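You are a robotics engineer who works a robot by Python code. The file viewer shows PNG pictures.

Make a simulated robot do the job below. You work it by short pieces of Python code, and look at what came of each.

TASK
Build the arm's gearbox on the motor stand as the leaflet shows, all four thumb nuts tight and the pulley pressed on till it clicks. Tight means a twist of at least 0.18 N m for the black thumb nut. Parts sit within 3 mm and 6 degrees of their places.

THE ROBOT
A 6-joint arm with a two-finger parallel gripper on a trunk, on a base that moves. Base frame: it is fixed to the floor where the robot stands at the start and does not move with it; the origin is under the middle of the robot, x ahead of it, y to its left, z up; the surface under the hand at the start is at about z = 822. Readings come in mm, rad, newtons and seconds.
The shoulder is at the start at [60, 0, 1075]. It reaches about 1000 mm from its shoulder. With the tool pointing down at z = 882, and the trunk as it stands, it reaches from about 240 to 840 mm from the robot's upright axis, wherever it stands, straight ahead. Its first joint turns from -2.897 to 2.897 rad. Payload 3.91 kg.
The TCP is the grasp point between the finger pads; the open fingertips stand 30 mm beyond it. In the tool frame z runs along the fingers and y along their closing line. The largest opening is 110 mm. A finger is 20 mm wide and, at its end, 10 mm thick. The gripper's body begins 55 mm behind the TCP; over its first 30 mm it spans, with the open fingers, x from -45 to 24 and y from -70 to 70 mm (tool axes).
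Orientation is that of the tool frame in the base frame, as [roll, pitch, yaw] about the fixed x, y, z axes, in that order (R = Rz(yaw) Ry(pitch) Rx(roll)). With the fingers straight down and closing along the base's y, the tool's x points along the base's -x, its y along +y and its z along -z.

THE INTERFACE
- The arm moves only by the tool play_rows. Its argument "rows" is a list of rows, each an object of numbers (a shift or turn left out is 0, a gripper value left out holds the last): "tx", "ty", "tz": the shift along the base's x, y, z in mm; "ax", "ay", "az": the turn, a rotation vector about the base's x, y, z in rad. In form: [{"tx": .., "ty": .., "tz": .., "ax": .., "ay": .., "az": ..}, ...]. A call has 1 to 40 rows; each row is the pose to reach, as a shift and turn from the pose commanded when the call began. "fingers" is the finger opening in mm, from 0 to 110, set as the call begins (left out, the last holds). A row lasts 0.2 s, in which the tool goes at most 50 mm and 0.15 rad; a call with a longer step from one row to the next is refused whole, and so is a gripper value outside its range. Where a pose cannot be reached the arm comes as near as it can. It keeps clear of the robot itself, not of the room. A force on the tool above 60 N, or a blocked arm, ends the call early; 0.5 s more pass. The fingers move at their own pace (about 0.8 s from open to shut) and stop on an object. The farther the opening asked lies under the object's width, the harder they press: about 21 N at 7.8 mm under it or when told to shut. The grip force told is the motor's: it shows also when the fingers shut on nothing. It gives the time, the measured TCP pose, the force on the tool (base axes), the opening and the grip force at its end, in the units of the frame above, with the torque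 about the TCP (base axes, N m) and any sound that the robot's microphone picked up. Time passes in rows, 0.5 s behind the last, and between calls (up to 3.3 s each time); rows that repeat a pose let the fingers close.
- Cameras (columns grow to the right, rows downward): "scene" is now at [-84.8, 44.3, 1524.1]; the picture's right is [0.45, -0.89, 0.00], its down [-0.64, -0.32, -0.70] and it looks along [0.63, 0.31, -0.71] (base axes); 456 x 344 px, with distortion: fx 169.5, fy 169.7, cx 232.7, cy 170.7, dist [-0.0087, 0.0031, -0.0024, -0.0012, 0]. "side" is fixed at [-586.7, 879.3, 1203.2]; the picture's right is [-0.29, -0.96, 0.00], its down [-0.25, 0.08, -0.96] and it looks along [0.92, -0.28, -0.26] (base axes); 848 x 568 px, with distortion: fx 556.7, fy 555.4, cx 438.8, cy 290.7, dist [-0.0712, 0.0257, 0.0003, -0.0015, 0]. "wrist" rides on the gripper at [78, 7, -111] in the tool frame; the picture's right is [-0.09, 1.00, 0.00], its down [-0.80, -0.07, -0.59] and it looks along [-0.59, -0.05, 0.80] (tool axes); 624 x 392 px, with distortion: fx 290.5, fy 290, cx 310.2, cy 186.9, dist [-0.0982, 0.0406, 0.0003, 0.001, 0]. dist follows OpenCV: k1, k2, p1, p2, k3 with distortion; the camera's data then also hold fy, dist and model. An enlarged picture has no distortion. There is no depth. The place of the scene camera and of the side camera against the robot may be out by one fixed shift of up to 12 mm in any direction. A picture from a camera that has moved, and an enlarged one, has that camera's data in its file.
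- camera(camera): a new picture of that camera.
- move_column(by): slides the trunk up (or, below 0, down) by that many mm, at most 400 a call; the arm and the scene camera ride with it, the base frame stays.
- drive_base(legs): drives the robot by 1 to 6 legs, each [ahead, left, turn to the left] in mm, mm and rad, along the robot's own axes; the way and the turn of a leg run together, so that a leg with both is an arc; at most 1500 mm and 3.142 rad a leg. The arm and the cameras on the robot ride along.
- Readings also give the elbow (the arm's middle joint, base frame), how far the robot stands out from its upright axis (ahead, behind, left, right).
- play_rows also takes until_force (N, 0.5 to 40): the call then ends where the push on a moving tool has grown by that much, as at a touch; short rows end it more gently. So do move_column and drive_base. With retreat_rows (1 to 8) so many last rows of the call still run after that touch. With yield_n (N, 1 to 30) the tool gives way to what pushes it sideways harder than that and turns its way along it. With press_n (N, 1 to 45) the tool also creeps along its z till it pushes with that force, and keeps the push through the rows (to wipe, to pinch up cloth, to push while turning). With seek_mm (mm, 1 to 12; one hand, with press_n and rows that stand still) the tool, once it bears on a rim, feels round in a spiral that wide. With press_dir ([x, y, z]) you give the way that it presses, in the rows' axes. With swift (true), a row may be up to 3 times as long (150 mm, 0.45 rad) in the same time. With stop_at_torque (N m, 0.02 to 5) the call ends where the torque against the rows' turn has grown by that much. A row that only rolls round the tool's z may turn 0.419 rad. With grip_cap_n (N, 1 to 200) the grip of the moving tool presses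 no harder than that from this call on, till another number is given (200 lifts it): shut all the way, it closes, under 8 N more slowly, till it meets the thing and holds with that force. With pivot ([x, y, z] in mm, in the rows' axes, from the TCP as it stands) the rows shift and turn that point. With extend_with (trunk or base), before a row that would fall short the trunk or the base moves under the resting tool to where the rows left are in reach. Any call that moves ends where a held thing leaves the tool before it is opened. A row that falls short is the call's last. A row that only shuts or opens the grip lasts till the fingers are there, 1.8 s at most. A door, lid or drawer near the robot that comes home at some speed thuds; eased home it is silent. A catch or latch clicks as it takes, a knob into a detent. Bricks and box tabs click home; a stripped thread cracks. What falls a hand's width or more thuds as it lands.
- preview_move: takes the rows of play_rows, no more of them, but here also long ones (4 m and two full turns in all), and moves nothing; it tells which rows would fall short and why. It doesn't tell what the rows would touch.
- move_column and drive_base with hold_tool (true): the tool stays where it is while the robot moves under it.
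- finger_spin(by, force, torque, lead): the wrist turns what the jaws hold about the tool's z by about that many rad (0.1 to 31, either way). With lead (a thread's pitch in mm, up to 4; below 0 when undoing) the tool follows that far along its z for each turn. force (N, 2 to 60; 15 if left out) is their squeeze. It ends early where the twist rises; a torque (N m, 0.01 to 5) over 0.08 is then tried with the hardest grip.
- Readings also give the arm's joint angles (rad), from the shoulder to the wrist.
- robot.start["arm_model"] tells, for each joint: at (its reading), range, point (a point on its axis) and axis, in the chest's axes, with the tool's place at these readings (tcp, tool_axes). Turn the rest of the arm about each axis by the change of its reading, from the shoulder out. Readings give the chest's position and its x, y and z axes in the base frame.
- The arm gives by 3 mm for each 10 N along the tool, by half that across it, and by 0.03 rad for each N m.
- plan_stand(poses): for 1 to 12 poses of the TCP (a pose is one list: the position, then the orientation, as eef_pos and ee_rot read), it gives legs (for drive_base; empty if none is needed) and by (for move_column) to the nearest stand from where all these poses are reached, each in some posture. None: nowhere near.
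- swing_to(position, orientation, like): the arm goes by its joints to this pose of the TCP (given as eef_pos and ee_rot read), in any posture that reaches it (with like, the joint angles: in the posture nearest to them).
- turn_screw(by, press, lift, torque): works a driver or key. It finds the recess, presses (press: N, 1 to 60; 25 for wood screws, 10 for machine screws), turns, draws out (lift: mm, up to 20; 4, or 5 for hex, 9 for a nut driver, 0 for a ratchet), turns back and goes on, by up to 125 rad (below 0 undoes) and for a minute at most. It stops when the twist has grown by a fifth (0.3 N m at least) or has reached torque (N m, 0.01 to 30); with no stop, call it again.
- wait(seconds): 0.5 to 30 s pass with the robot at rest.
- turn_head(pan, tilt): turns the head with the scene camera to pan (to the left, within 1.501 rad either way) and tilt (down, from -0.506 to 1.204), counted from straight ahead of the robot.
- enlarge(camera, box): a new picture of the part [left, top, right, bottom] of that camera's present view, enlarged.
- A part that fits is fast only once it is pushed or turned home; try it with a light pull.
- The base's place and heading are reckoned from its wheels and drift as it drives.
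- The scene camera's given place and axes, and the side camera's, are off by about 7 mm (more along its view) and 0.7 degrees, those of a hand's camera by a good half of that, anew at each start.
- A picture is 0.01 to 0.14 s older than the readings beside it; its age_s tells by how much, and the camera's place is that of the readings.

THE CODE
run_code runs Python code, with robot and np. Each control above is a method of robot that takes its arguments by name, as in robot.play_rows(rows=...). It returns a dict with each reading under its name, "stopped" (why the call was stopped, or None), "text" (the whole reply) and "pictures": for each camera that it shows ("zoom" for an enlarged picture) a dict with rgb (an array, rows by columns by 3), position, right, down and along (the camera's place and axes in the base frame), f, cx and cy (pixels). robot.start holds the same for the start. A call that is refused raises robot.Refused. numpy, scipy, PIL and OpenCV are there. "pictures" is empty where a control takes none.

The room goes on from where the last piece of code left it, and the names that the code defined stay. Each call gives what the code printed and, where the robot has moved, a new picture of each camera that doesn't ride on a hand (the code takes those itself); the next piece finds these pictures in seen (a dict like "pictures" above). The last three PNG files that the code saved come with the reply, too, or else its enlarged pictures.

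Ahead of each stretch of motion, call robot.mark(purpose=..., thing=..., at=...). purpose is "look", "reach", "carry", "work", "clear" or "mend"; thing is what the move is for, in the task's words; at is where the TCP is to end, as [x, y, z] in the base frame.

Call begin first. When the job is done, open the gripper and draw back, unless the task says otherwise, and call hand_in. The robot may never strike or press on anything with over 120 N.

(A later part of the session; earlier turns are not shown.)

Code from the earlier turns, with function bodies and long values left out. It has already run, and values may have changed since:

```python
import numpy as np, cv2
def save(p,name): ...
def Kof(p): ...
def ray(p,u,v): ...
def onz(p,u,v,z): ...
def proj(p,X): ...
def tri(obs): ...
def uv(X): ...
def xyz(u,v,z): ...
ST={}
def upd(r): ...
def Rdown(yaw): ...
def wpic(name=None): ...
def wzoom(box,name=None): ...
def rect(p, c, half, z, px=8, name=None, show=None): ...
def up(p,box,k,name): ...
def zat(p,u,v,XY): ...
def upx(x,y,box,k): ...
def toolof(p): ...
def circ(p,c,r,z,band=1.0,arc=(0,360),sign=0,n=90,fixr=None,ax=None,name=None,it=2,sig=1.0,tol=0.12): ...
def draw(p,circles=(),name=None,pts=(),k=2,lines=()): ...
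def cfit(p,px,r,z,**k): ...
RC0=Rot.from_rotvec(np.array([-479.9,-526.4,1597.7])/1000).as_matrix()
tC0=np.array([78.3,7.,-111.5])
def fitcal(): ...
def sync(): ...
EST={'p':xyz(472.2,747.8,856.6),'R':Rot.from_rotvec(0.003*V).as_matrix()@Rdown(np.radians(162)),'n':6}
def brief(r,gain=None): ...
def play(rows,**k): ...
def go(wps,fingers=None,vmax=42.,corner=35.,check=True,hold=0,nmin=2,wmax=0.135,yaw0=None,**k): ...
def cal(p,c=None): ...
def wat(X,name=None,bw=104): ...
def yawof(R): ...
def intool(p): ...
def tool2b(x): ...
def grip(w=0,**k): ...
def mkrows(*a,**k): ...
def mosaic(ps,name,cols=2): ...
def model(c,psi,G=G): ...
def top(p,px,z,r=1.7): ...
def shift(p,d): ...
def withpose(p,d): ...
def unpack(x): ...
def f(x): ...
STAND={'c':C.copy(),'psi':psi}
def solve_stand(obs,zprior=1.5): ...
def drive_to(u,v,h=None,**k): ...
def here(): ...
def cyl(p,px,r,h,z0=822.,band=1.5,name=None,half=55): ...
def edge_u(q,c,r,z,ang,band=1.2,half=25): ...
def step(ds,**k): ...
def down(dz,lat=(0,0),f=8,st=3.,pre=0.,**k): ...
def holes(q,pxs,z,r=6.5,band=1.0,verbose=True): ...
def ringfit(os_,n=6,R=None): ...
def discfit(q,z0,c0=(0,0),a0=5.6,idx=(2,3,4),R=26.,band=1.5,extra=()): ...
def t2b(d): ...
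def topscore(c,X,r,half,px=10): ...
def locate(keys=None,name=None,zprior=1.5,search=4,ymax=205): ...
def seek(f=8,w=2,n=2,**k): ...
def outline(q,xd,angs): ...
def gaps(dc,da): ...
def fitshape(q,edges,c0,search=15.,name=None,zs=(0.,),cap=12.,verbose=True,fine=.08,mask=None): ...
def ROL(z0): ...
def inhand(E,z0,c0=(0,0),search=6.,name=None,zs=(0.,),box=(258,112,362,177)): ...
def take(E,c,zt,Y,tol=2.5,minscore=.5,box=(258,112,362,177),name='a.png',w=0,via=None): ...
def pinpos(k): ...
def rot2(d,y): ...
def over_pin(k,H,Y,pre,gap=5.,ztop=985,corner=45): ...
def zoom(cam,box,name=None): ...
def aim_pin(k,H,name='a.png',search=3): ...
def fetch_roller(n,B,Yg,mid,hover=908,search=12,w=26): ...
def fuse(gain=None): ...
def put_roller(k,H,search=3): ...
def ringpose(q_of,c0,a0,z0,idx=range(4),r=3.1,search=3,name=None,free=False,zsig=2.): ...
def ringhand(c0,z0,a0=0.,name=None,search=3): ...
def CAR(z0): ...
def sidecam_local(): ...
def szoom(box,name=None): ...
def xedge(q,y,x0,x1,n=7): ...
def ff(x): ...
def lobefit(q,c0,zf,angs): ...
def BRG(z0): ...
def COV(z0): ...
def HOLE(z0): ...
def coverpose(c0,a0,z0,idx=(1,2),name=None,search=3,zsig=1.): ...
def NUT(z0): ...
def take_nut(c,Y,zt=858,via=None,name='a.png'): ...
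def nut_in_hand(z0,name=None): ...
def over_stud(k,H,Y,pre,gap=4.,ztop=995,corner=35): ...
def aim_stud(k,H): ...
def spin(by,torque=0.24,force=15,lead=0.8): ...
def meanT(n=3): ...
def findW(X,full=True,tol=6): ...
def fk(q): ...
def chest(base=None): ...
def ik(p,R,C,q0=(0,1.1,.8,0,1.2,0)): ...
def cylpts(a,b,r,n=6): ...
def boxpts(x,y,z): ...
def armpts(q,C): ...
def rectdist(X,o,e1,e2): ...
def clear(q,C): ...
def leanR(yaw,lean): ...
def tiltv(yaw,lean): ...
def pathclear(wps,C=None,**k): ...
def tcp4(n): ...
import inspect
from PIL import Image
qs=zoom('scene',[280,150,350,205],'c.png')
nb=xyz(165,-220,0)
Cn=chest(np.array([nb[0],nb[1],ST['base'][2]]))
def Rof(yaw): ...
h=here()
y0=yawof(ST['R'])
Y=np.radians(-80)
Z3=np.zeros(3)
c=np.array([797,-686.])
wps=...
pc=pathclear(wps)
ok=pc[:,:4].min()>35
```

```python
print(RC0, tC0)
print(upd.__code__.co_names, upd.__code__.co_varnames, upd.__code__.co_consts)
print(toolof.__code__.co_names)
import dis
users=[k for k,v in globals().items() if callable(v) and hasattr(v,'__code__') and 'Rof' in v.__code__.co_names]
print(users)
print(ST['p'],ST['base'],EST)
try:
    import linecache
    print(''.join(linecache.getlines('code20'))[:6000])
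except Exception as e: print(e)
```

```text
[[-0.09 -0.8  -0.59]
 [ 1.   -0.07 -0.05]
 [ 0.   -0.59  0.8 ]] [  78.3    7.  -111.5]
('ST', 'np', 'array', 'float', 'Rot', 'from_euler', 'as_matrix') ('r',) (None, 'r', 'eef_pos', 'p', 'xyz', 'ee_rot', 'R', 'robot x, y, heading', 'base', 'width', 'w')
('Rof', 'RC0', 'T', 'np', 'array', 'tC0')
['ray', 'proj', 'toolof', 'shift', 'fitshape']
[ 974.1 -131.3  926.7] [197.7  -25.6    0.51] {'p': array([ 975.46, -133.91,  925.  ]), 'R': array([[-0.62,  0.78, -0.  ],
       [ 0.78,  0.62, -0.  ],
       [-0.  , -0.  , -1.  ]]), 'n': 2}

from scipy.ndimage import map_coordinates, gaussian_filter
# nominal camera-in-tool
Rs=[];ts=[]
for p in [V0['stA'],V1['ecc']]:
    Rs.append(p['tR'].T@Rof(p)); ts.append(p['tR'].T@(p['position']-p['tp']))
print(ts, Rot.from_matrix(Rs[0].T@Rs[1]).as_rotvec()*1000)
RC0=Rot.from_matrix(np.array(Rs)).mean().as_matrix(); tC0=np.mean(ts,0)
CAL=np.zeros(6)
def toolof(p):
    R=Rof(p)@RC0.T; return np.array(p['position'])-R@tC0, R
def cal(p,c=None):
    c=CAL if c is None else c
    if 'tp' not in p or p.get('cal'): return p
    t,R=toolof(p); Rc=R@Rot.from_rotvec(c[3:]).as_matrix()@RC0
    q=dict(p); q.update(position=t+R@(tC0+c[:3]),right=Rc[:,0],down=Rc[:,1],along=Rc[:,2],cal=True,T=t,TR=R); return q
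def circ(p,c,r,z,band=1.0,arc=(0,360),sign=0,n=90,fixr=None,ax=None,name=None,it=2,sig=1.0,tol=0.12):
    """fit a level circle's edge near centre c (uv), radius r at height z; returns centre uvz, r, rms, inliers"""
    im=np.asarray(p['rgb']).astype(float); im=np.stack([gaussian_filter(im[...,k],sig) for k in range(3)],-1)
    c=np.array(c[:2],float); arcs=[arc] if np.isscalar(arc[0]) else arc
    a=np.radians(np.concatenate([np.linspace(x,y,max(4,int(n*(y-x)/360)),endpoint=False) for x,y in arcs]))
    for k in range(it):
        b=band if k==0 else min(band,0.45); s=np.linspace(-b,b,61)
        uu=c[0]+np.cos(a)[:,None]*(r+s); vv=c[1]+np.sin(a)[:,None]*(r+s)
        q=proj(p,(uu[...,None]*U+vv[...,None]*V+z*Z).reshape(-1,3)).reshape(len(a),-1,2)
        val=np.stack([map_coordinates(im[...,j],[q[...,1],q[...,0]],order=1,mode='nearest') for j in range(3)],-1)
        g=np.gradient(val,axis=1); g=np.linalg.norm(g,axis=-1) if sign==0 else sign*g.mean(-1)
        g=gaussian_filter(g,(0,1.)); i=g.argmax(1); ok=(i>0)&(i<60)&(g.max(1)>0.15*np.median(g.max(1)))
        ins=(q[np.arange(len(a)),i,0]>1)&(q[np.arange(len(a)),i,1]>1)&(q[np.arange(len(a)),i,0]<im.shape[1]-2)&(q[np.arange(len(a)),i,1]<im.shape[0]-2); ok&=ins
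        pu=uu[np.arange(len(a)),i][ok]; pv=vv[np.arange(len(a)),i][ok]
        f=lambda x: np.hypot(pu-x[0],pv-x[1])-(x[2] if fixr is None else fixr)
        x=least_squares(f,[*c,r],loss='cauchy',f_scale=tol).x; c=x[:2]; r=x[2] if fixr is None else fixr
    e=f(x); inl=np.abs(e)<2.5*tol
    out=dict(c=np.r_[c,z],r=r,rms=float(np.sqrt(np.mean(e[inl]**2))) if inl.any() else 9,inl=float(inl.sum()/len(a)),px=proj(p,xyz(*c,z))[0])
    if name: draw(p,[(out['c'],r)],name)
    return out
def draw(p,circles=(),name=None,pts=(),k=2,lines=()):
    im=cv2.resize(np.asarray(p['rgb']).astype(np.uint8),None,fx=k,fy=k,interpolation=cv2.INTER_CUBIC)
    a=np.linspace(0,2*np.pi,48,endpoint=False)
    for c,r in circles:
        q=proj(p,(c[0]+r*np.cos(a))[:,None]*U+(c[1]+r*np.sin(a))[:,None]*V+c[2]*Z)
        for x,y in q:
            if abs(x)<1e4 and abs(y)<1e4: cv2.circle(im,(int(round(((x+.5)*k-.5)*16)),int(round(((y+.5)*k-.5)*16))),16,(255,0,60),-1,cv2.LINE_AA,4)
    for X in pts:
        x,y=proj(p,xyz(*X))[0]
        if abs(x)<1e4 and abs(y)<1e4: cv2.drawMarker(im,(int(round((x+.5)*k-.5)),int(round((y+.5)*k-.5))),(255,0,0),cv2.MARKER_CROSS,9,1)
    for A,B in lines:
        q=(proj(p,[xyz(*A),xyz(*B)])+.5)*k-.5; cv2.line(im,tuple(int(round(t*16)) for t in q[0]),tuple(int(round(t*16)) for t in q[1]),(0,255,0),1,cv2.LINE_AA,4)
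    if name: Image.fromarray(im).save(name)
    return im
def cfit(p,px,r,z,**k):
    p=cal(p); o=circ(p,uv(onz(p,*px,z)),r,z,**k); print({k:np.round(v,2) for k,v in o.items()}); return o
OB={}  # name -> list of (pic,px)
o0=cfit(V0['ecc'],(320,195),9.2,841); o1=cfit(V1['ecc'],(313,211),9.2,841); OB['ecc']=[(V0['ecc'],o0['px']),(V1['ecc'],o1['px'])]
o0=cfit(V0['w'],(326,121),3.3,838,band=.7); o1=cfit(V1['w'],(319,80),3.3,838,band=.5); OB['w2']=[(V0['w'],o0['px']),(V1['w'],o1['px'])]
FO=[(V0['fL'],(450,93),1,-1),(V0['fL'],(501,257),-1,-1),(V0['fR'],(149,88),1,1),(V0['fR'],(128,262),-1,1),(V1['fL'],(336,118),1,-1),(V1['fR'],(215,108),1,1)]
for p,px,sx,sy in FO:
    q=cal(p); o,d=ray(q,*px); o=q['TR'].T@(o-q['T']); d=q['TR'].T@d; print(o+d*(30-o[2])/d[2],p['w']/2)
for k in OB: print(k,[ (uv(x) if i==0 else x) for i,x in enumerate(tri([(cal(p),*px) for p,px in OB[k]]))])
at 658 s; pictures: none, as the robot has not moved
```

```python
import re
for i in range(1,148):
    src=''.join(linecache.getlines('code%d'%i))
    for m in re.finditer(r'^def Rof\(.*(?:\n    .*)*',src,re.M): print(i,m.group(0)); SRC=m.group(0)
exec(SRC)
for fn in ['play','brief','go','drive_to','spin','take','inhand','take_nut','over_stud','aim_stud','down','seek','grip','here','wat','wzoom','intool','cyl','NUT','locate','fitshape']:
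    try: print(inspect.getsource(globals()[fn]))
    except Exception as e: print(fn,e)
```

```text
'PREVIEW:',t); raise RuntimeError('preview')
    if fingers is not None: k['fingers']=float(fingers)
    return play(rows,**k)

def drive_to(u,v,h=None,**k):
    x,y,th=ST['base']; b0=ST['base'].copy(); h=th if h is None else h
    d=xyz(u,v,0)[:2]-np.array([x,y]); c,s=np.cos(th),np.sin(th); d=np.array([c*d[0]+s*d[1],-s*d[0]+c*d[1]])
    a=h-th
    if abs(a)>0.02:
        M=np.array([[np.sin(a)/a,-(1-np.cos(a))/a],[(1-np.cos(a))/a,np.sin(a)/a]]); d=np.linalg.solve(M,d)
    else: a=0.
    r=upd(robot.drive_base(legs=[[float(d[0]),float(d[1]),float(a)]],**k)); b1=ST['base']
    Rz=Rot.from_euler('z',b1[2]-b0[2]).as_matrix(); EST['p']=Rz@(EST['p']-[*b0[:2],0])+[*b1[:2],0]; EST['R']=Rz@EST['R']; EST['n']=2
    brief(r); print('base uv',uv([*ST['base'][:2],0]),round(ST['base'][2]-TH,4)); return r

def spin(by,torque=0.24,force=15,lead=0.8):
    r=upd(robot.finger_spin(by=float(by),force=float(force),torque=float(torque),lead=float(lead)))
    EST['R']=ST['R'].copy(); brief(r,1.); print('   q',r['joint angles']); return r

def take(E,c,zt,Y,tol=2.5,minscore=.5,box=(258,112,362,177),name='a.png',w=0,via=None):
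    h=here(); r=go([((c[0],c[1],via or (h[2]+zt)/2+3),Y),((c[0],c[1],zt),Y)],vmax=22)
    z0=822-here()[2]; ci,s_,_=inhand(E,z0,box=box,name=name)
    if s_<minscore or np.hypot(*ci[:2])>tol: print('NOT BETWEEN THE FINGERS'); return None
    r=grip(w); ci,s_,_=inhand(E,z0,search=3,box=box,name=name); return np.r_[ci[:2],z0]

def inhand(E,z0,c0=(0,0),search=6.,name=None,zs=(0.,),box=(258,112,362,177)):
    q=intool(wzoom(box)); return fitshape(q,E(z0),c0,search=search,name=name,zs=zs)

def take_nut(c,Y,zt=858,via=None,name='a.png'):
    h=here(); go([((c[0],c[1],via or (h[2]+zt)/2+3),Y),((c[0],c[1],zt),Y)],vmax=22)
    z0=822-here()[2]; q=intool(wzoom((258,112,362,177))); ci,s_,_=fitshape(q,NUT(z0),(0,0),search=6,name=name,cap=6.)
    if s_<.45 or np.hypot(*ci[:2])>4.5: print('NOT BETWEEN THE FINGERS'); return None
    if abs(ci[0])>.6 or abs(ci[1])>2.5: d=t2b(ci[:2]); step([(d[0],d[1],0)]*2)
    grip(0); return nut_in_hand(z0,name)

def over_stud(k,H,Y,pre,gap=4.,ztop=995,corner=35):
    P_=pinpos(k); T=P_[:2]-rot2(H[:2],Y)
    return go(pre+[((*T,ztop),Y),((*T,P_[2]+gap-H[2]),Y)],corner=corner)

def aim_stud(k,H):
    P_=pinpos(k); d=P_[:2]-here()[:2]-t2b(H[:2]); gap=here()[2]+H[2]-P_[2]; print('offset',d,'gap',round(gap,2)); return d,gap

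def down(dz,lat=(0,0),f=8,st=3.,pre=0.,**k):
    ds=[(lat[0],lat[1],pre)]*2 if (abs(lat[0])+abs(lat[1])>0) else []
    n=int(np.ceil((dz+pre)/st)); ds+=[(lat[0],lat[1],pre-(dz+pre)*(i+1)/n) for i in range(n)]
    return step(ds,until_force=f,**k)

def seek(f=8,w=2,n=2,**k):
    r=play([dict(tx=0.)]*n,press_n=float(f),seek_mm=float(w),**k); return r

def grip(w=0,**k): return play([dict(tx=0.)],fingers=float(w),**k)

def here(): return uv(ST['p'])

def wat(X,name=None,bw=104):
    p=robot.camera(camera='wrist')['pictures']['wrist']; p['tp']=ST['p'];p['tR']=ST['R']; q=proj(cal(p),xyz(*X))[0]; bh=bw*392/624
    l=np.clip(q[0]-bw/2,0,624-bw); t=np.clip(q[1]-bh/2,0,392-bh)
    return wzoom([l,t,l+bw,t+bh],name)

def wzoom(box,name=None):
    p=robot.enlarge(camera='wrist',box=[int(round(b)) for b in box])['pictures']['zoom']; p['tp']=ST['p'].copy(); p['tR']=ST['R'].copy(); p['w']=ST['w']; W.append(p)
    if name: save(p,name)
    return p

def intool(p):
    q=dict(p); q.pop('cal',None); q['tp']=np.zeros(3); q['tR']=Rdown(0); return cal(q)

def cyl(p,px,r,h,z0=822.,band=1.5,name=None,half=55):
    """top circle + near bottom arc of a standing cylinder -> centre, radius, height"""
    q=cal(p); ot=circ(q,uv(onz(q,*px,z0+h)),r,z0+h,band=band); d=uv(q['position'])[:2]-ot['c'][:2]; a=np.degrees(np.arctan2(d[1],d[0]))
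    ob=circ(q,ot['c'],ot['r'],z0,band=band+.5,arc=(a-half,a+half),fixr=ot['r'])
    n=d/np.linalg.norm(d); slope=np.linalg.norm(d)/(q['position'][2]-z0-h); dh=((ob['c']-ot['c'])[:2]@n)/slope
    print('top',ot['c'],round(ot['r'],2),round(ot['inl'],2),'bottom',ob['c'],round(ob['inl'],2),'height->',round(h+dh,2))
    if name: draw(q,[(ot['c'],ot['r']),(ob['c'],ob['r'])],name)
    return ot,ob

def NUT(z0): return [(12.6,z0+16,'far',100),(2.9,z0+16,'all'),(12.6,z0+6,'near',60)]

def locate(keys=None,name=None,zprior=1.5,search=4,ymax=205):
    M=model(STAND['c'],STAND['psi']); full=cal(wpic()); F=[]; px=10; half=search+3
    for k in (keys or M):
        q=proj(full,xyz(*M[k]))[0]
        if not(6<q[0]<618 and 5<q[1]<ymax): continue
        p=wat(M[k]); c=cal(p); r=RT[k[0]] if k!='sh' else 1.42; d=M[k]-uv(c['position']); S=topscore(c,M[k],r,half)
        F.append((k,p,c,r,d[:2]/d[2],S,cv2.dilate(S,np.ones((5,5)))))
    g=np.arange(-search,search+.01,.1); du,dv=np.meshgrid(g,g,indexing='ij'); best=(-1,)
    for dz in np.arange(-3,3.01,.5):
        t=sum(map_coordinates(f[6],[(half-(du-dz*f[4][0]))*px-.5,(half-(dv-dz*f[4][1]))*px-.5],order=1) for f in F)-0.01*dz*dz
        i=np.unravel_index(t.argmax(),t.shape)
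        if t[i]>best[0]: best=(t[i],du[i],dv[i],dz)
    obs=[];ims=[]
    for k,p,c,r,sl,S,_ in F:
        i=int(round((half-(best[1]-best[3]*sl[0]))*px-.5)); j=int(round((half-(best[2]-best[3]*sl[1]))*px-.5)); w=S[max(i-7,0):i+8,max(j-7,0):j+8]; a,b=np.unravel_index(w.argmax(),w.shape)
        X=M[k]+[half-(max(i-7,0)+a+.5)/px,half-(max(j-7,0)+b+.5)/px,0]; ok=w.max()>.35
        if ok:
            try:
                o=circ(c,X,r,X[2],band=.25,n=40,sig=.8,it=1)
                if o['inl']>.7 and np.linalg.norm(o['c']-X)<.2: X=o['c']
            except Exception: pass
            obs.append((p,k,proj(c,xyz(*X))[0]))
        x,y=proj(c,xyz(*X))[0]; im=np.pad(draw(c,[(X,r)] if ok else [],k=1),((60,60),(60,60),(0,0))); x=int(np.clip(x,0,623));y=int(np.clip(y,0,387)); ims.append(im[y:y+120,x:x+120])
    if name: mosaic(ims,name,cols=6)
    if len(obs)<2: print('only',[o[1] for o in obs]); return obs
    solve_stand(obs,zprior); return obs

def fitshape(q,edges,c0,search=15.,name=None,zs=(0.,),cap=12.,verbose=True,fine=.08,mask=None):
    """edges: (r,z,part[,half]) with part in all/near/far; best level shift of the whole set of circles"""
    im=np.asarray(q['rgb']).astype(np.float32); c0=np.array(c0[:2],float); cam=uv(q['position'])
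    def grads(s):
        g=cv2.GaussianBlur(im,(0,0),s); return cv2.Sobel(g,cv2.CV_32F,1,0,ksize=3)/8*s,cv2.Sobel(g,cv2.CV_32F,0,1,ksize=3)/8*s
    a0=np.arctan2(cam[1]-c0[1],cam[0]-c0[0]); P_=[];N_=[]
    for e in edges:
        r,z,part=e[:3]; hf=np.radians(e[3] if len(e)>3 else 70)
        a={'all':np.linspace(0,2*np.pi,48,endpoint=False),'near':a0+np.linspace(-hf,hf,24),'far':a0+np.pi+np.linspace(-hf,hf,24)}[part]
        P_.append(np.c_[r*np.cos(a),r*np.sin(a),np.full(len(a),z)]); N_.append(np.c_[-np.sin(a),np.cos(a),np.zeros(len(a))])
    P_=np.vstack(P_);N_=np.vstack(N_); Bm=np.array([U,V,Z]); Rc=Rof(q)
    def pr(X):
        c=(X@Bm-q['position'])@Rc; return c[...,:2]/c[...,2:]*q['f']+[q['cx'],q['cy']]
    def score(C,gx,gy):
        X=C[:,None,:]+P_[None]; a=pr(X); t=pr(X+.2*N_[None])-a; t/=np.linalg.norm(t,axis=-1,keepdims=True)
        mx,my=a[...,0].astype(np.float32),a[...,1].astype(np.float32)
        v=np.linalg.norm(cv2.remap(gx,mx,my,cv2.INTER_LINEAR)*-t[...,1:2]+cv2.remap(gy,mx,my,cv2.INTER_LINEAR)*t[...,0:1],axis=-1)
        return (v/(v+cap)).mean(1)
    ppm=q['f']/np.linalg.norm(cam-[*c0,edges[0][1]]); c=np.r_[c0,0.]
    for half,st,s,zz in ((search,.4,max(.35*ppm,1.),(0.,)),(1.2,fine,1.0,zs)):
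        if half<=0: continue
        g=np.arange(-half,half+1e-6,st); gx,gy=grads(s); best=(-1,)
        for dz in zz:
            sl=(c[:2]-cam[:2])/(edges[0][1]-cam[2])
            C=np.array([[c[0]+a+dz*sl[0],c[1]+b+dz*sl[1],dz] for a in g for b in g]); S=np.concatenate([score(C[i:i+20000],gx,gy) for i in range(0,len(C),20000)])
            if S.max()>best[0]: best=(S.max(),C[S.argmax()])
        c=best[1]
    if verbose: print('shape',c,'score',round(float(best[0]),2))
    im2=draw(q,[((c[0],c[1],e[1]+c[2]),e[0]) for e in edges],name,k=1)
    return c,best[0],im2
at 658 s; pictures: none, as the robot has not moved
```

```python
print(SRC)
print(here(), EST, ST['p'])
```

```text
[ 793.65 -579.86  926.7 ] {'p': array([ 975.46, -133.91,  925.  ]), 'R': array([[-0.62,  0.78, -0.  ],
       [ 0.78,  0.62, -0.  ],
       [-0.  , -0.  , -1.  ]]), 'n': 2} [ 974.1 -131.3  926.7]
at 658 s; pictures: none, as the robot has not moved
```

```python
brief(ST['r'])
robot.mark(purpose='reach',thing='black thumb nut 4',at=[float(x) for x in xyz(c[0],c[1],858)])
r=drive_to(165,-220)
print(here())
p=wpic('w0.png')
q=cal(wat((c[0],c[1],833),'a.png',bw=130))
res=fitshape(q,NUT(822),tuple(c),search=20,name='b.png',cap=6.); print(res[0],res[1])
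```

```text
t 658.4 uvz [ 793.44 -581.8   925.95] inn [-0.32  2.    1.91] yaw -79.98 tilt [0.0004, 0.001] F [-0.76  0.07  0.9 ] T [-0.    0.01  0.01] w 40.3 gf 0.0 stop None
t 659.9 uvz [ 797.28 -684.02  925.81] inn [-0.5  -2.53 -0.29] yaw -79.8 tilt [0.0002, 0.0018] F [-0.43  0.46 -0.5 ] T [0.01 0.03 0.02] w 40.3 gf 0.1 stop None
base uv [ 163.81 -220.25    0.  ] 0.013
[ 797.28 -684.02  925.81]
shape [ 794.04 -696.      0.  ] score 0.61
[ 794.04 -696.      0.  ] 0.60527071811687
at 660 s; pictures: scene, side, w0.png, a.png, b.png
```

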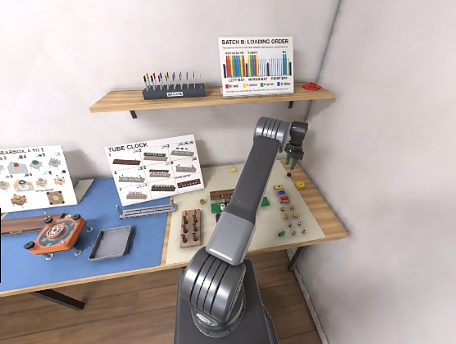

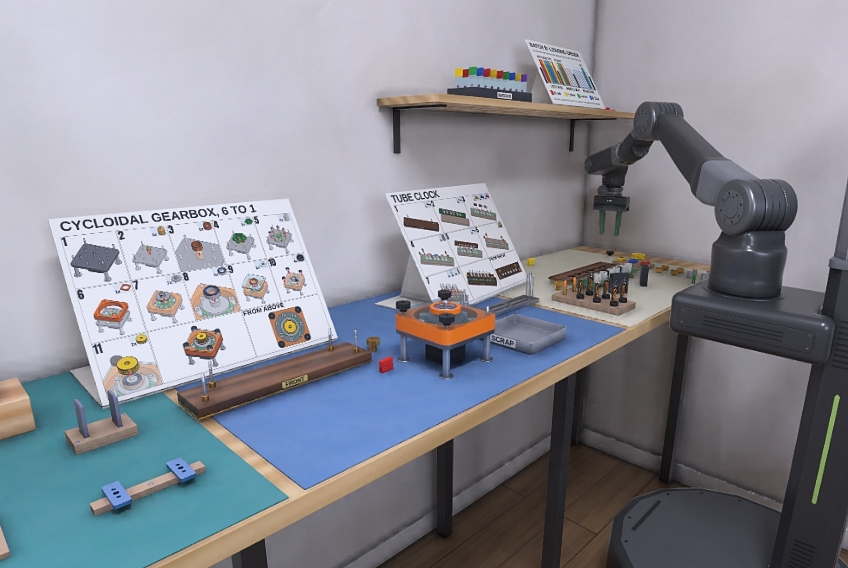

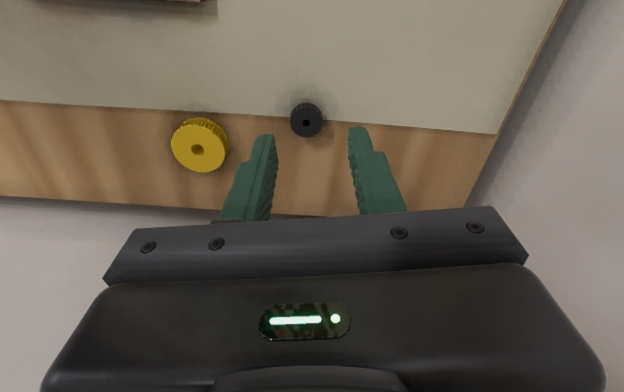

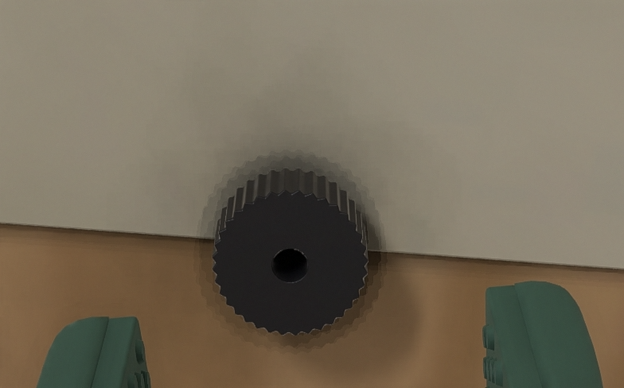

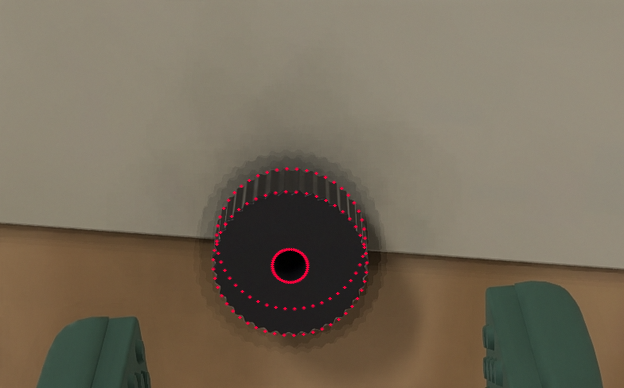

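```python
cN=res[0][:2].copy()
pf=cal(wpic())
for px in ((20,196),(100,201),(200,208),(300,215)):
    print(uv(onz(pf,px[0],px[1],820)))
X=uv(onz(pf,197,150,836)); print('pulley',X)
qp=cal(wat((X[0],X[1],832),'a.png',bw=110))
PICP=qp
for z0 in (820,821,822,823):
    rr=fitshape(q,NUT(z0),tuple(cN),search=3,name=None,cap=6.,verbose=False); print(z0,rr[0],round(rr[1],3))
```

```text
[ 498.63 -809.19  820.  ]
[ 584.65 -808.2   820.  ]
[ 691.94 -807.65  820.  ]
[ 796.21 -807.72  820.  ]
pulley [ 705.37 -728.32  836.  ]
820 [ 794.08 -696.84    0.  ] 0.618
821 [ 794.08 -696.36    0.  ] 0.61
822 [ 794.08 -695.96    0.  ] 0.6
823 [ 794.08 -695.48    0.  ] 0.585
at 660 s; pictures: a.png
```

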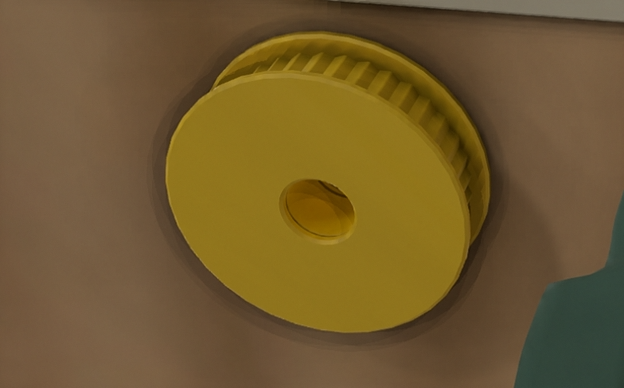

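```python
c=np.array([794.08,-696.6]); Y=np.radians(-80)
robot.mark(purpose='reach',thing='black thumb nut 4',at=[float(x) for x in xyz(c[0],c[1],856)])
H=take_nut(c,Y,zt=856)
print(H, here())
qi=intool(wzoom((258,112,362,177)))
for zb in (-33,-34,-35,-36,-37,-38):
    res=fitshape(qi,NUT(zb),(0,0),search=3,name=None,cap=6.,verbose=False); print(zb,res[0],round(res[1],3))
```

```text
t 661.6 uvz [ 793.88 -696.67  856.19] inn [-0.59 -0.22  0.56] yaw -79.98 tilt [-0.0001, 0.0009] F [ 1.13  0.41 -0.2 ] T [ 0.03 -0.01  0.  ] w 40.3 gf 0.1 stop None
shape [ 0.   -0.08  0.  ] score 0.53
t 662.3 uvz [ 793.81 -696.64  856.21] inn [-0.29  0.11  0.08] yaw -79.97 tilt [-0.0004, 0.0019] F [-0.3  0.5  0.1] T [ 0.    0.01 -0.01] w 25.0 gf 21.2 stop None
    ['mean force: [-0.06, 0.19, -0.23]']
shape [ 0.36 -0.12  0.  ] score 0.52
[  0.36  -0.12 -34.19] [ 793.81 -696.64  856.21]
-33 [-0.36 -0.12  0.  ] 0.489
-34 [ 0.2  -0.04  0.  ] 0.515
-35 [ 0.84 -0.04  0.  ] 0.543
-36 [ 1.4  -0.12  0.  ] 0.562
-37 [ 2.04 -0.12  0.  ] 0.548
-38 [ 2.6  -0.12  0.  ] 0.513
at 662 s; pictures: scene, side, a.png
```

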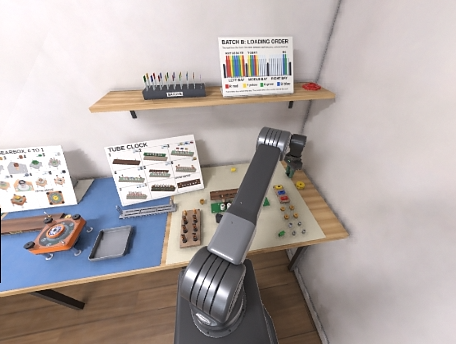

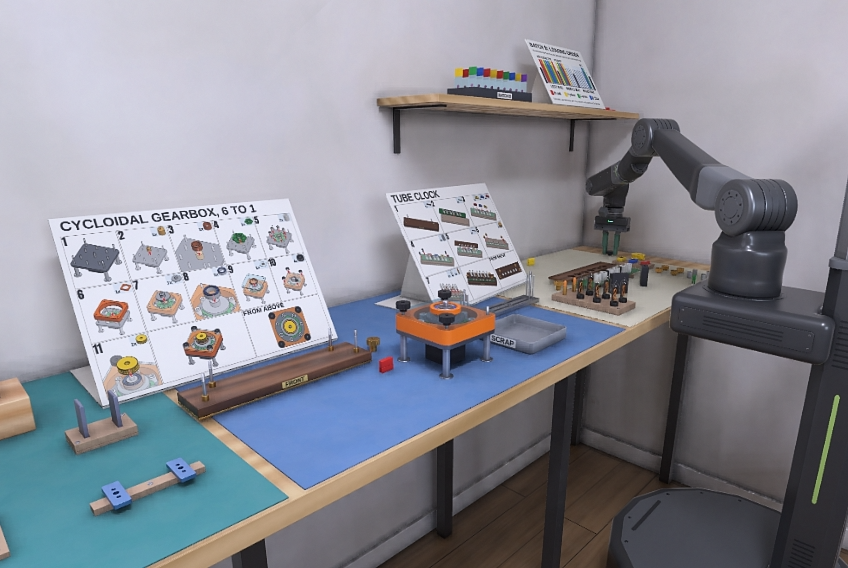

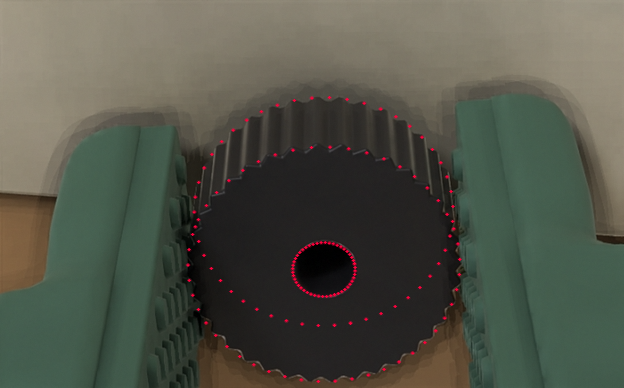

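```python
H=np.array([1.0,-0.08,-35.3]); h=here(); Y0=np.radians(-80); Y=np.radians(45)
S=np.array(pinpos('sFR')); T=S[:2]-rot2(H[:2],Y); print(S)
wps=[(h+np.array([-3,5,75]),Y0),(np.array([650,-420,1000.]),np.radians(-45)),(np.array([545,50,1005.]),np.radians(15)),(np.array([T[0],T[1]-25,1003.]),Y),(np.array([T[0],T[1],S[2]+20-H[2]]),Y)]
pc=pathclear(wps)
if pc[:,:4].min()>35:
    robot.mark(purpose='carry',thing='black thumb nut 4',at=[float(x) for x in xyz(S[0],S[1],951)])
    r=go(wps,vmax=45,corner=35)
    p=wpic('w0.png')
    q=cal(wat((S[0],S[1],925),'a.png',bw=130))
    z=robot.enlarge(camera='side',box=[462,280,517,325]); Image.fromarray(z['pictures']['zoom']['rgb']).save('s.png')
```

```text
[486.46 335.75 920.52]
30 min leaflet, wall, side, shelf [191.2  79.3  56.   47.1] ik 0.0 min wrist bend 0.83
t 669.0 uvz [485.61 335.08 975.76] inn [-0.4  -0.07 -0.29] yaw 44.97 tilt [-0.0, 0.0004] F [-0.22  0.23  1.  ] T [-0.03  0.01 -0.01] w 25.0 gf 21.0 stop None
at 669 s; pictures: scene, side, w0.png, a.png, s.png
```

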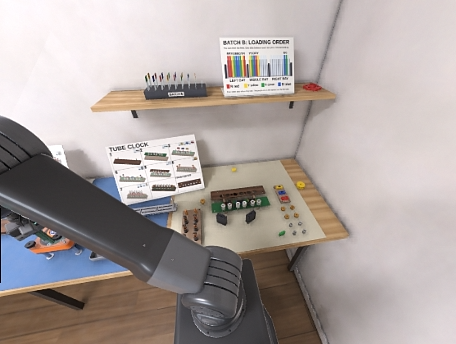

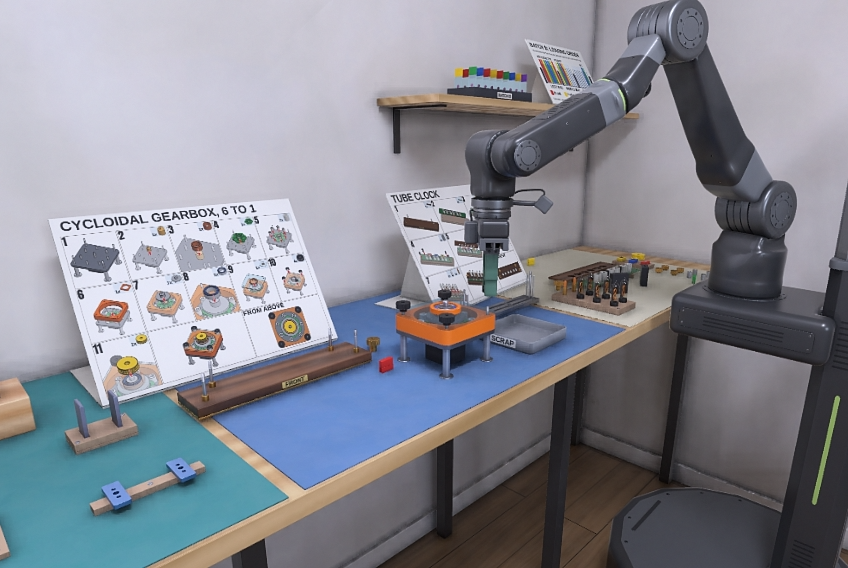

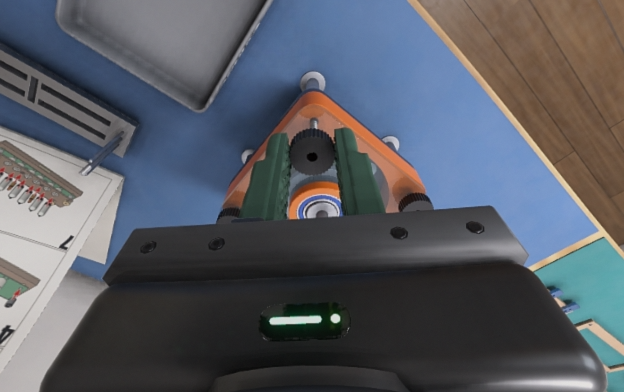

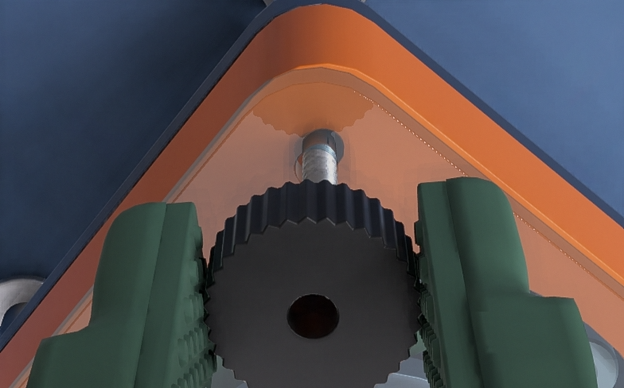

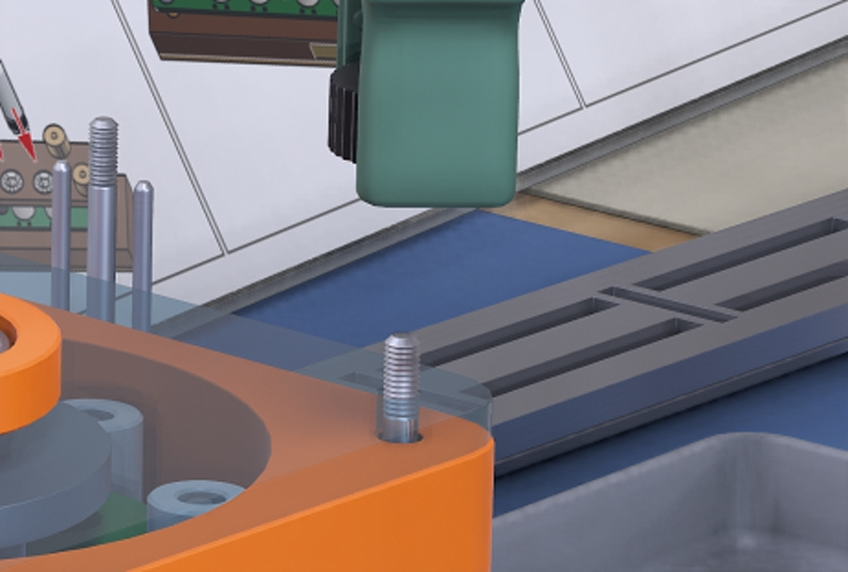

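```python
ps=z['pictures']['zoom']
im=ps['rgb'].astype(float).mean(2)
def bearing(p,x,y):
    o,d=ray(p,x,y); d=uv(d); return np.arctan2(d[1],d[0]), uv(o)
def edges(im,y0,y1,x0,x1):
    pr=im[y0:y1,x0:x1].mean(0); g=np.gradient(pr); return pr,g
pr,g=edges(im,85,140,315,345); xl=315+np.abs(g).argmax(); print('nut left',xl)
pr,g=edges(im,350,385,370,432); print(np.round(g,0))
b_n,o=bearing(ps,xl,112); b_s,_=bearing(ps,401.2,368)
D=np.linalg.norm(S[:2]-o[:2]); print(D,np.degrees(b_s))
off=(b_s-b_n)*D+12.9   # + = stud is to the left of nut centre, as the side camera sees it
print('stud left of nut by',off)
nL=np.array([-np.sin(b_s),np.cos(b_s)])
# wrist
hh=here(); res=fitshape(q,NUT(hh[2]+H[2]),(S[0],S[1]),search=3,name='b.png',cap=6.); nc=res[0][:2]
qz=cal(wat((S[0]+1,S[1]+2,914),'c.png',bw=52))
print(nc, nL)
```

```text
nut left 328
[ 0.  0.  0.  0.  0. -0. -0. -0. -0.  0. -1. -2.  4. 12. 14. 11.  5.  2.  3.  5.  6.  3. -2. -4. -4. -6. -7. -5. -3. -1.  1.  3.  4.  2. -2. -6. -6. -4. -4.
 -5. -6. -6. -3. -0.  1.  2.  3.  1. -3. -6. -6. -3.  0. -0. -1. -1. -0. -0. -0. -0. -1. -1.]
923.9940590163434 -50.78347646427544
stud left of nut by 2.188285534467049
shape [486.34 335.79   0.  ] score 0.65
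[486.34 335.79] [0.77 0.63]
at 669 s; pictures: b.png, c.png
```

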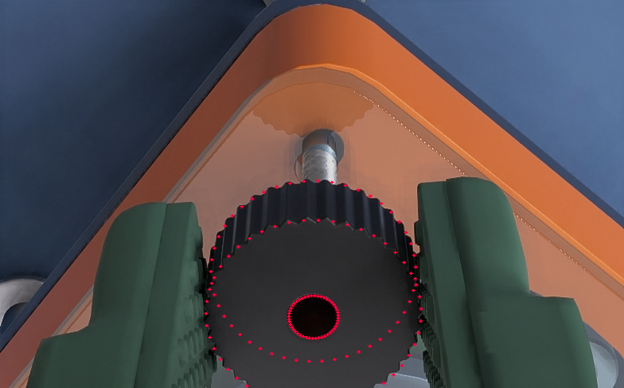

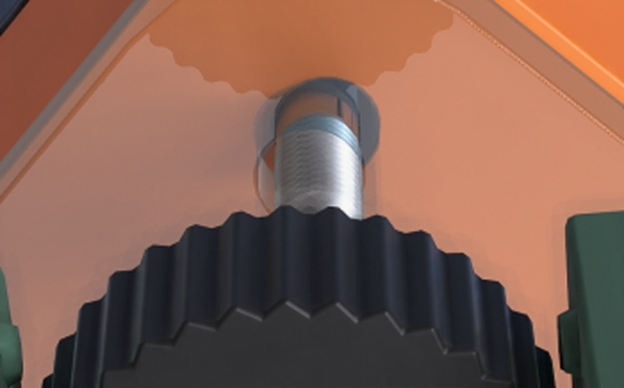

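```python
o,dv_=ray(qz,318.5,190); o=uv(o); dv_=uv(dv_)
nW=np.array([-dv_[1],dv_[0]]); nW/=np.linalg.norm(nW)
A=np.array([nL,nW]); b=np.array([off, nW@(o[:2]-nc)])
d=np.linalg.solve(A,b); print('d',d, b)
Snew=nc+d; sh=Snew-S[:2]; print('stand shift',sh)
STAND['c'][:2]+=sh
gap=here()[2]+H[2]-S[2]; print(gap)
r=step([(d[0]*.6,d[1]*.6,-5),(d[0],d[1],-11),(d[0],d[1],-(gap-3.5))],until_force=5)
z=robot.enlarge(camera='side',box=[462,280,517,325]); ps=z['pictures']['zoom']; Image.fromarray(ps['rgb']).save('s.png')
S=np.array(pinpos('sFR'))
q=cal(wat((S[0],S[1],925),'a.png',bw=130))
print(aim_stud('sFR',H))
```

```text
d [0.98 2.26] [2.19 1.06]
stand shift [0.86 2.3 ]
19.942898513323826
t 670.1 uvz [486.49 337.06 959.24] inn [-0.51 -1.41 -0.38] yaw 44.94 tilt [-0.0001, 0.0008] F [-0.11  0.63 -0.3 ] T [-0.01  0.    0.  ] w 25.0 gf 21.5 stop None
offset [0.06 0.34] gap 3.42
(array([0.06, 0.34]), np.float64(3.4247398944578435))
at 670 s; pictures: scene, side, s.png, a.png
```

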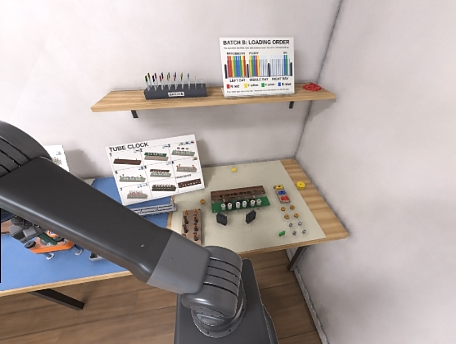

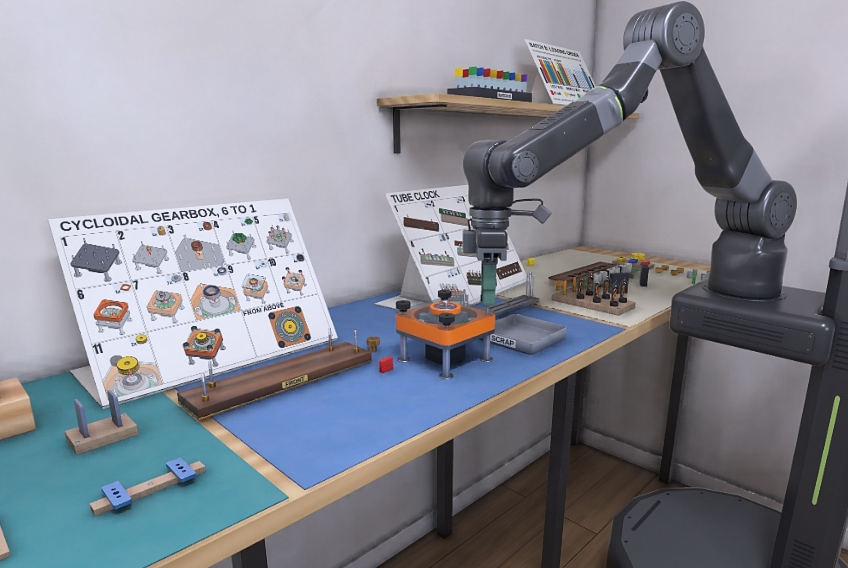

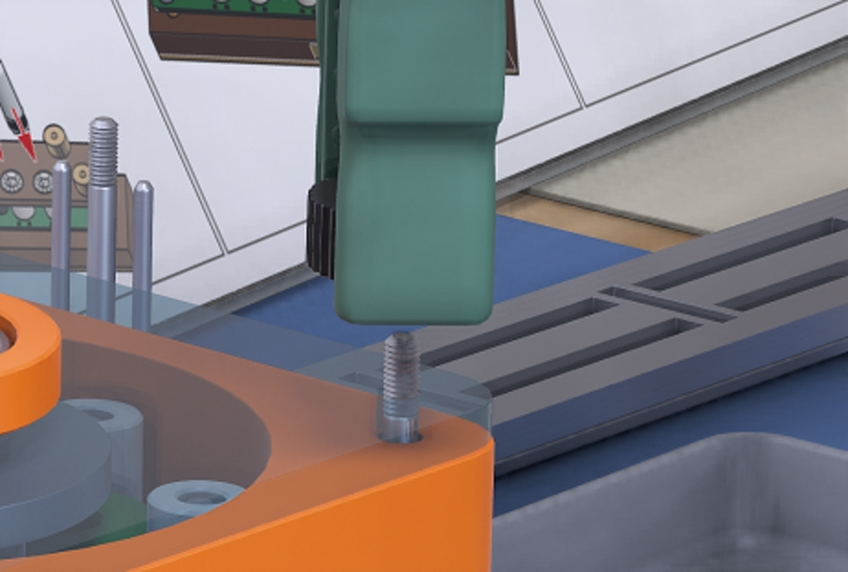

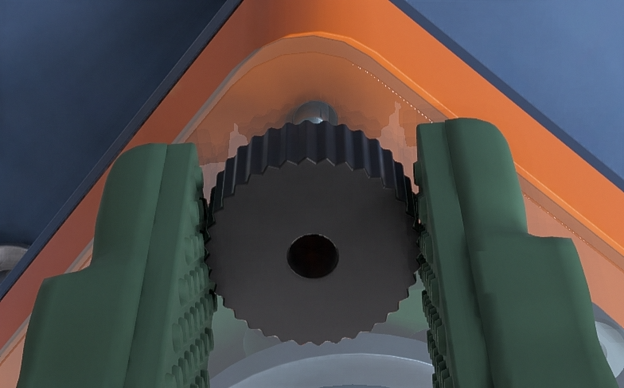

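```python
r=down(3.4+10,(-0.1,0.2),f=5,st=2)
hh=here(); print(hh, 'nut bottom above plate', hh[2]+H[2]-881.3)
q=cal(wat((S[0],S[1],925),'a.png',bw=130))
z=robot.enlarge(camera='side',box=[462,280,517,325]); Image.fromarray(z['pictures']['zoom']['rgb']).save('s.png')
```

```text
t 672.5 uvz [486.8  336.02 950.66] inn [ 0.41 -1.24  4.82] yaw 44.91 tilt [-0.0001, 0.0011] F [-1.53 -0.31 -0.1 ] T [0.01 0.   0.04] w 25.0 gf 21.1 stop stopped in row 9: the force on the tool changed by as much as was asked; the commanded pose now lies on the row's line, as far along as the tool got
    ["stopped in row 9: the force on the tool changed by as much as was asked; the commanded pose now lies on the row's line, as far along as the tool got"]
[486.8  336.02 950.66] nut bottom above plate 34.061703489413844
at 672 s; pictures: scene, side, a.png, s.png
```

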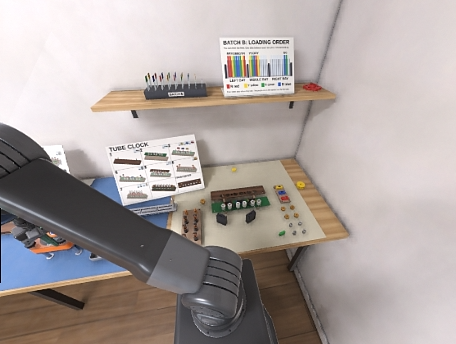

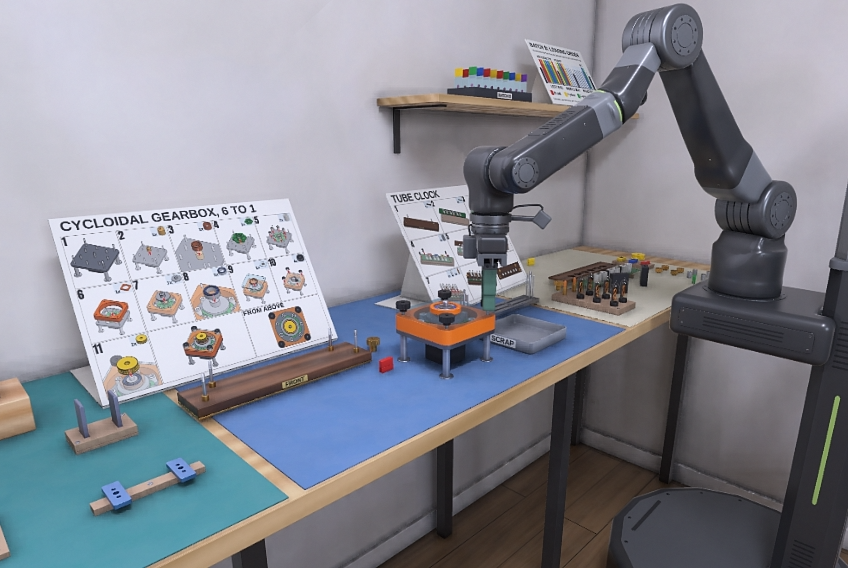

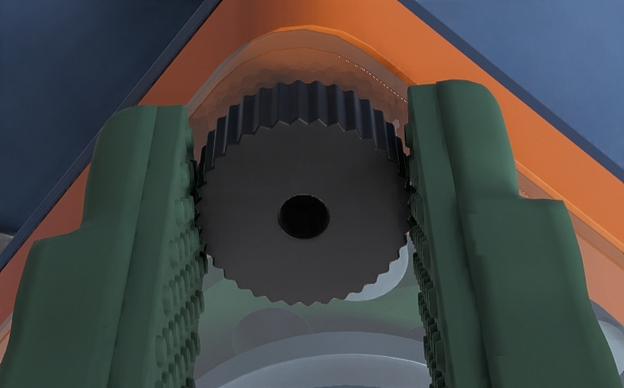

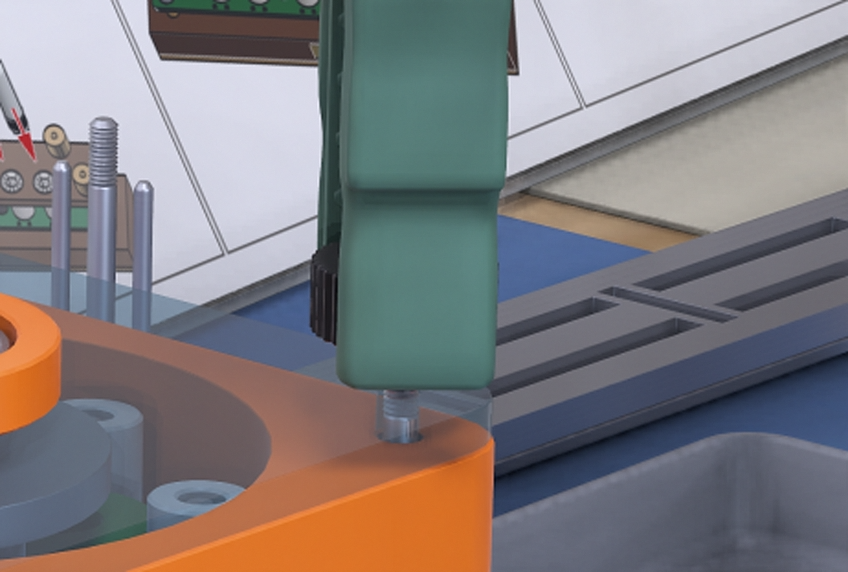

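```python
robot.mark(purpose='work',thing='black thumb nut 4',at=[float(x) for x in xyz(S[0],S[1],948)])
r=spin(31)
z=robot.enlarge(camera='side',box=[462,280,517,325]); Image.fromarray(z['pictures']['zoom']['rgb']).save('s.png')
```

```text
t 740.0 uvz [487.1  334.76 948.91] inn [ 0.3  -1.26 -1.75] yaw -75.83 tilt [0.0054, -0.0018] F [ 0.22 -0.23  0.2 ] T [-0.   -0.02  0.01] w 39.5 gf 0.2 stop None
    ['mean force: [-0.1, -0.23, -0.24]', 'fingers rolled: 20.944', 'strokes: 8']
   q [-1.229, 0.93, 0.0, 1.147, -0.005, 1.061, 2.564]
at 740 s; pictures: scene, side, s.png
```

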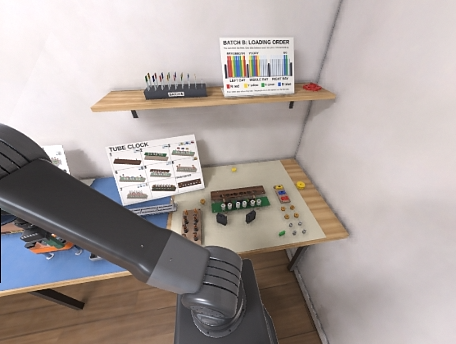

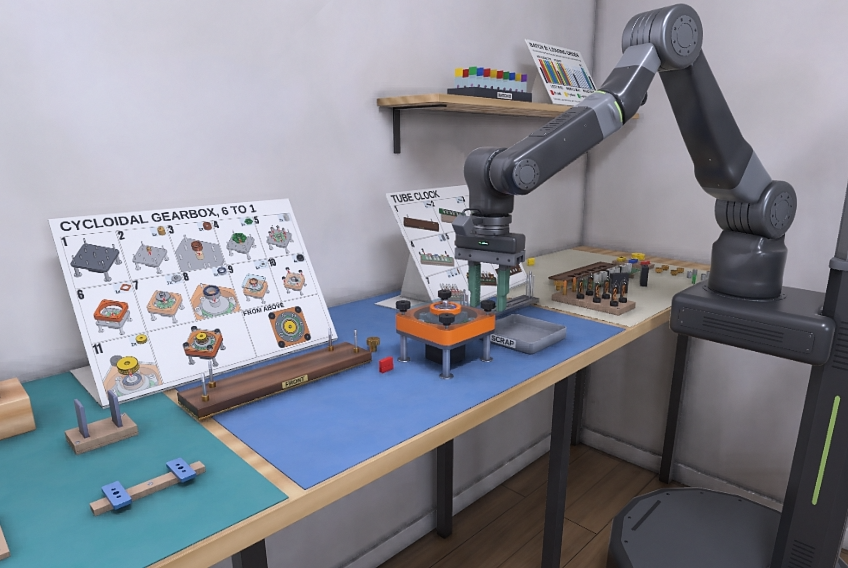

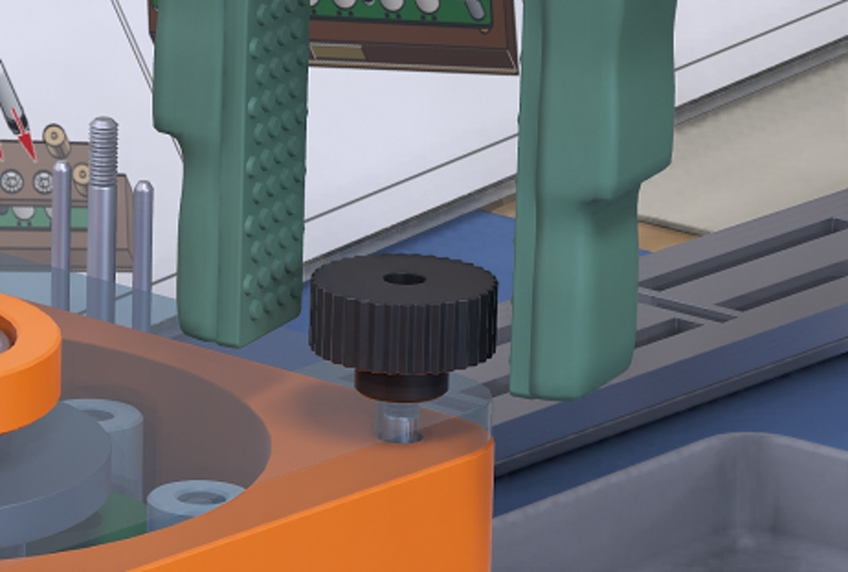

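```python
r=spin(31)
z=robot.enlarge(camera='side',box=[462,280,517,325]); Image.fromarray(z['pictures']['zoom']['rgb']).save('s.png')
q=cal(wat((S[0],S[1],925),'a.png',bw=130))
for z0 in (910,911,912,913,914):
    res=fitshape(q,NUT(z0),(S[0],S[1]),search=4,name=None,cap=6.,verbose=False); print(z0,res[0],round(res[1],3))
z=zoom('side',[90,335,175,400],'l.png')
```

```text
t 798.8 uvz [487.46 334.2  948.95] inn [ 0.36 -0.56  0.04] yaw -73.24 tilt [-0.0048, 0.0004] F [0.42 0.57 0.3 ] T [-0.01 -0.02  0.01] w 39.4 gf 0.0 stop the twist at the wrist rose to the torque asked for
    ['mean force: [-0.2, 0.02, -0.26]', 'fingers rolled: 12.339', 'strokes: 6', 'stopped: the twist at the wrist rose to the torque asked for']
   q [-1.223, 0.93, 0.0, 1.145, 0.007, 1.066, 2.508]
910 [487.08 333.88   0.  ] 0.633
911 [486.92 334.44   0.  ] 0.668
912 [486.84 335.     0.  ] 0.676
913 [486.68 335.56   0.  ] 0.671
914 [486.6  336.12   0.  ] 0.65
at 799 s; pictures: scene, side, s.png, a.png, l.png
```

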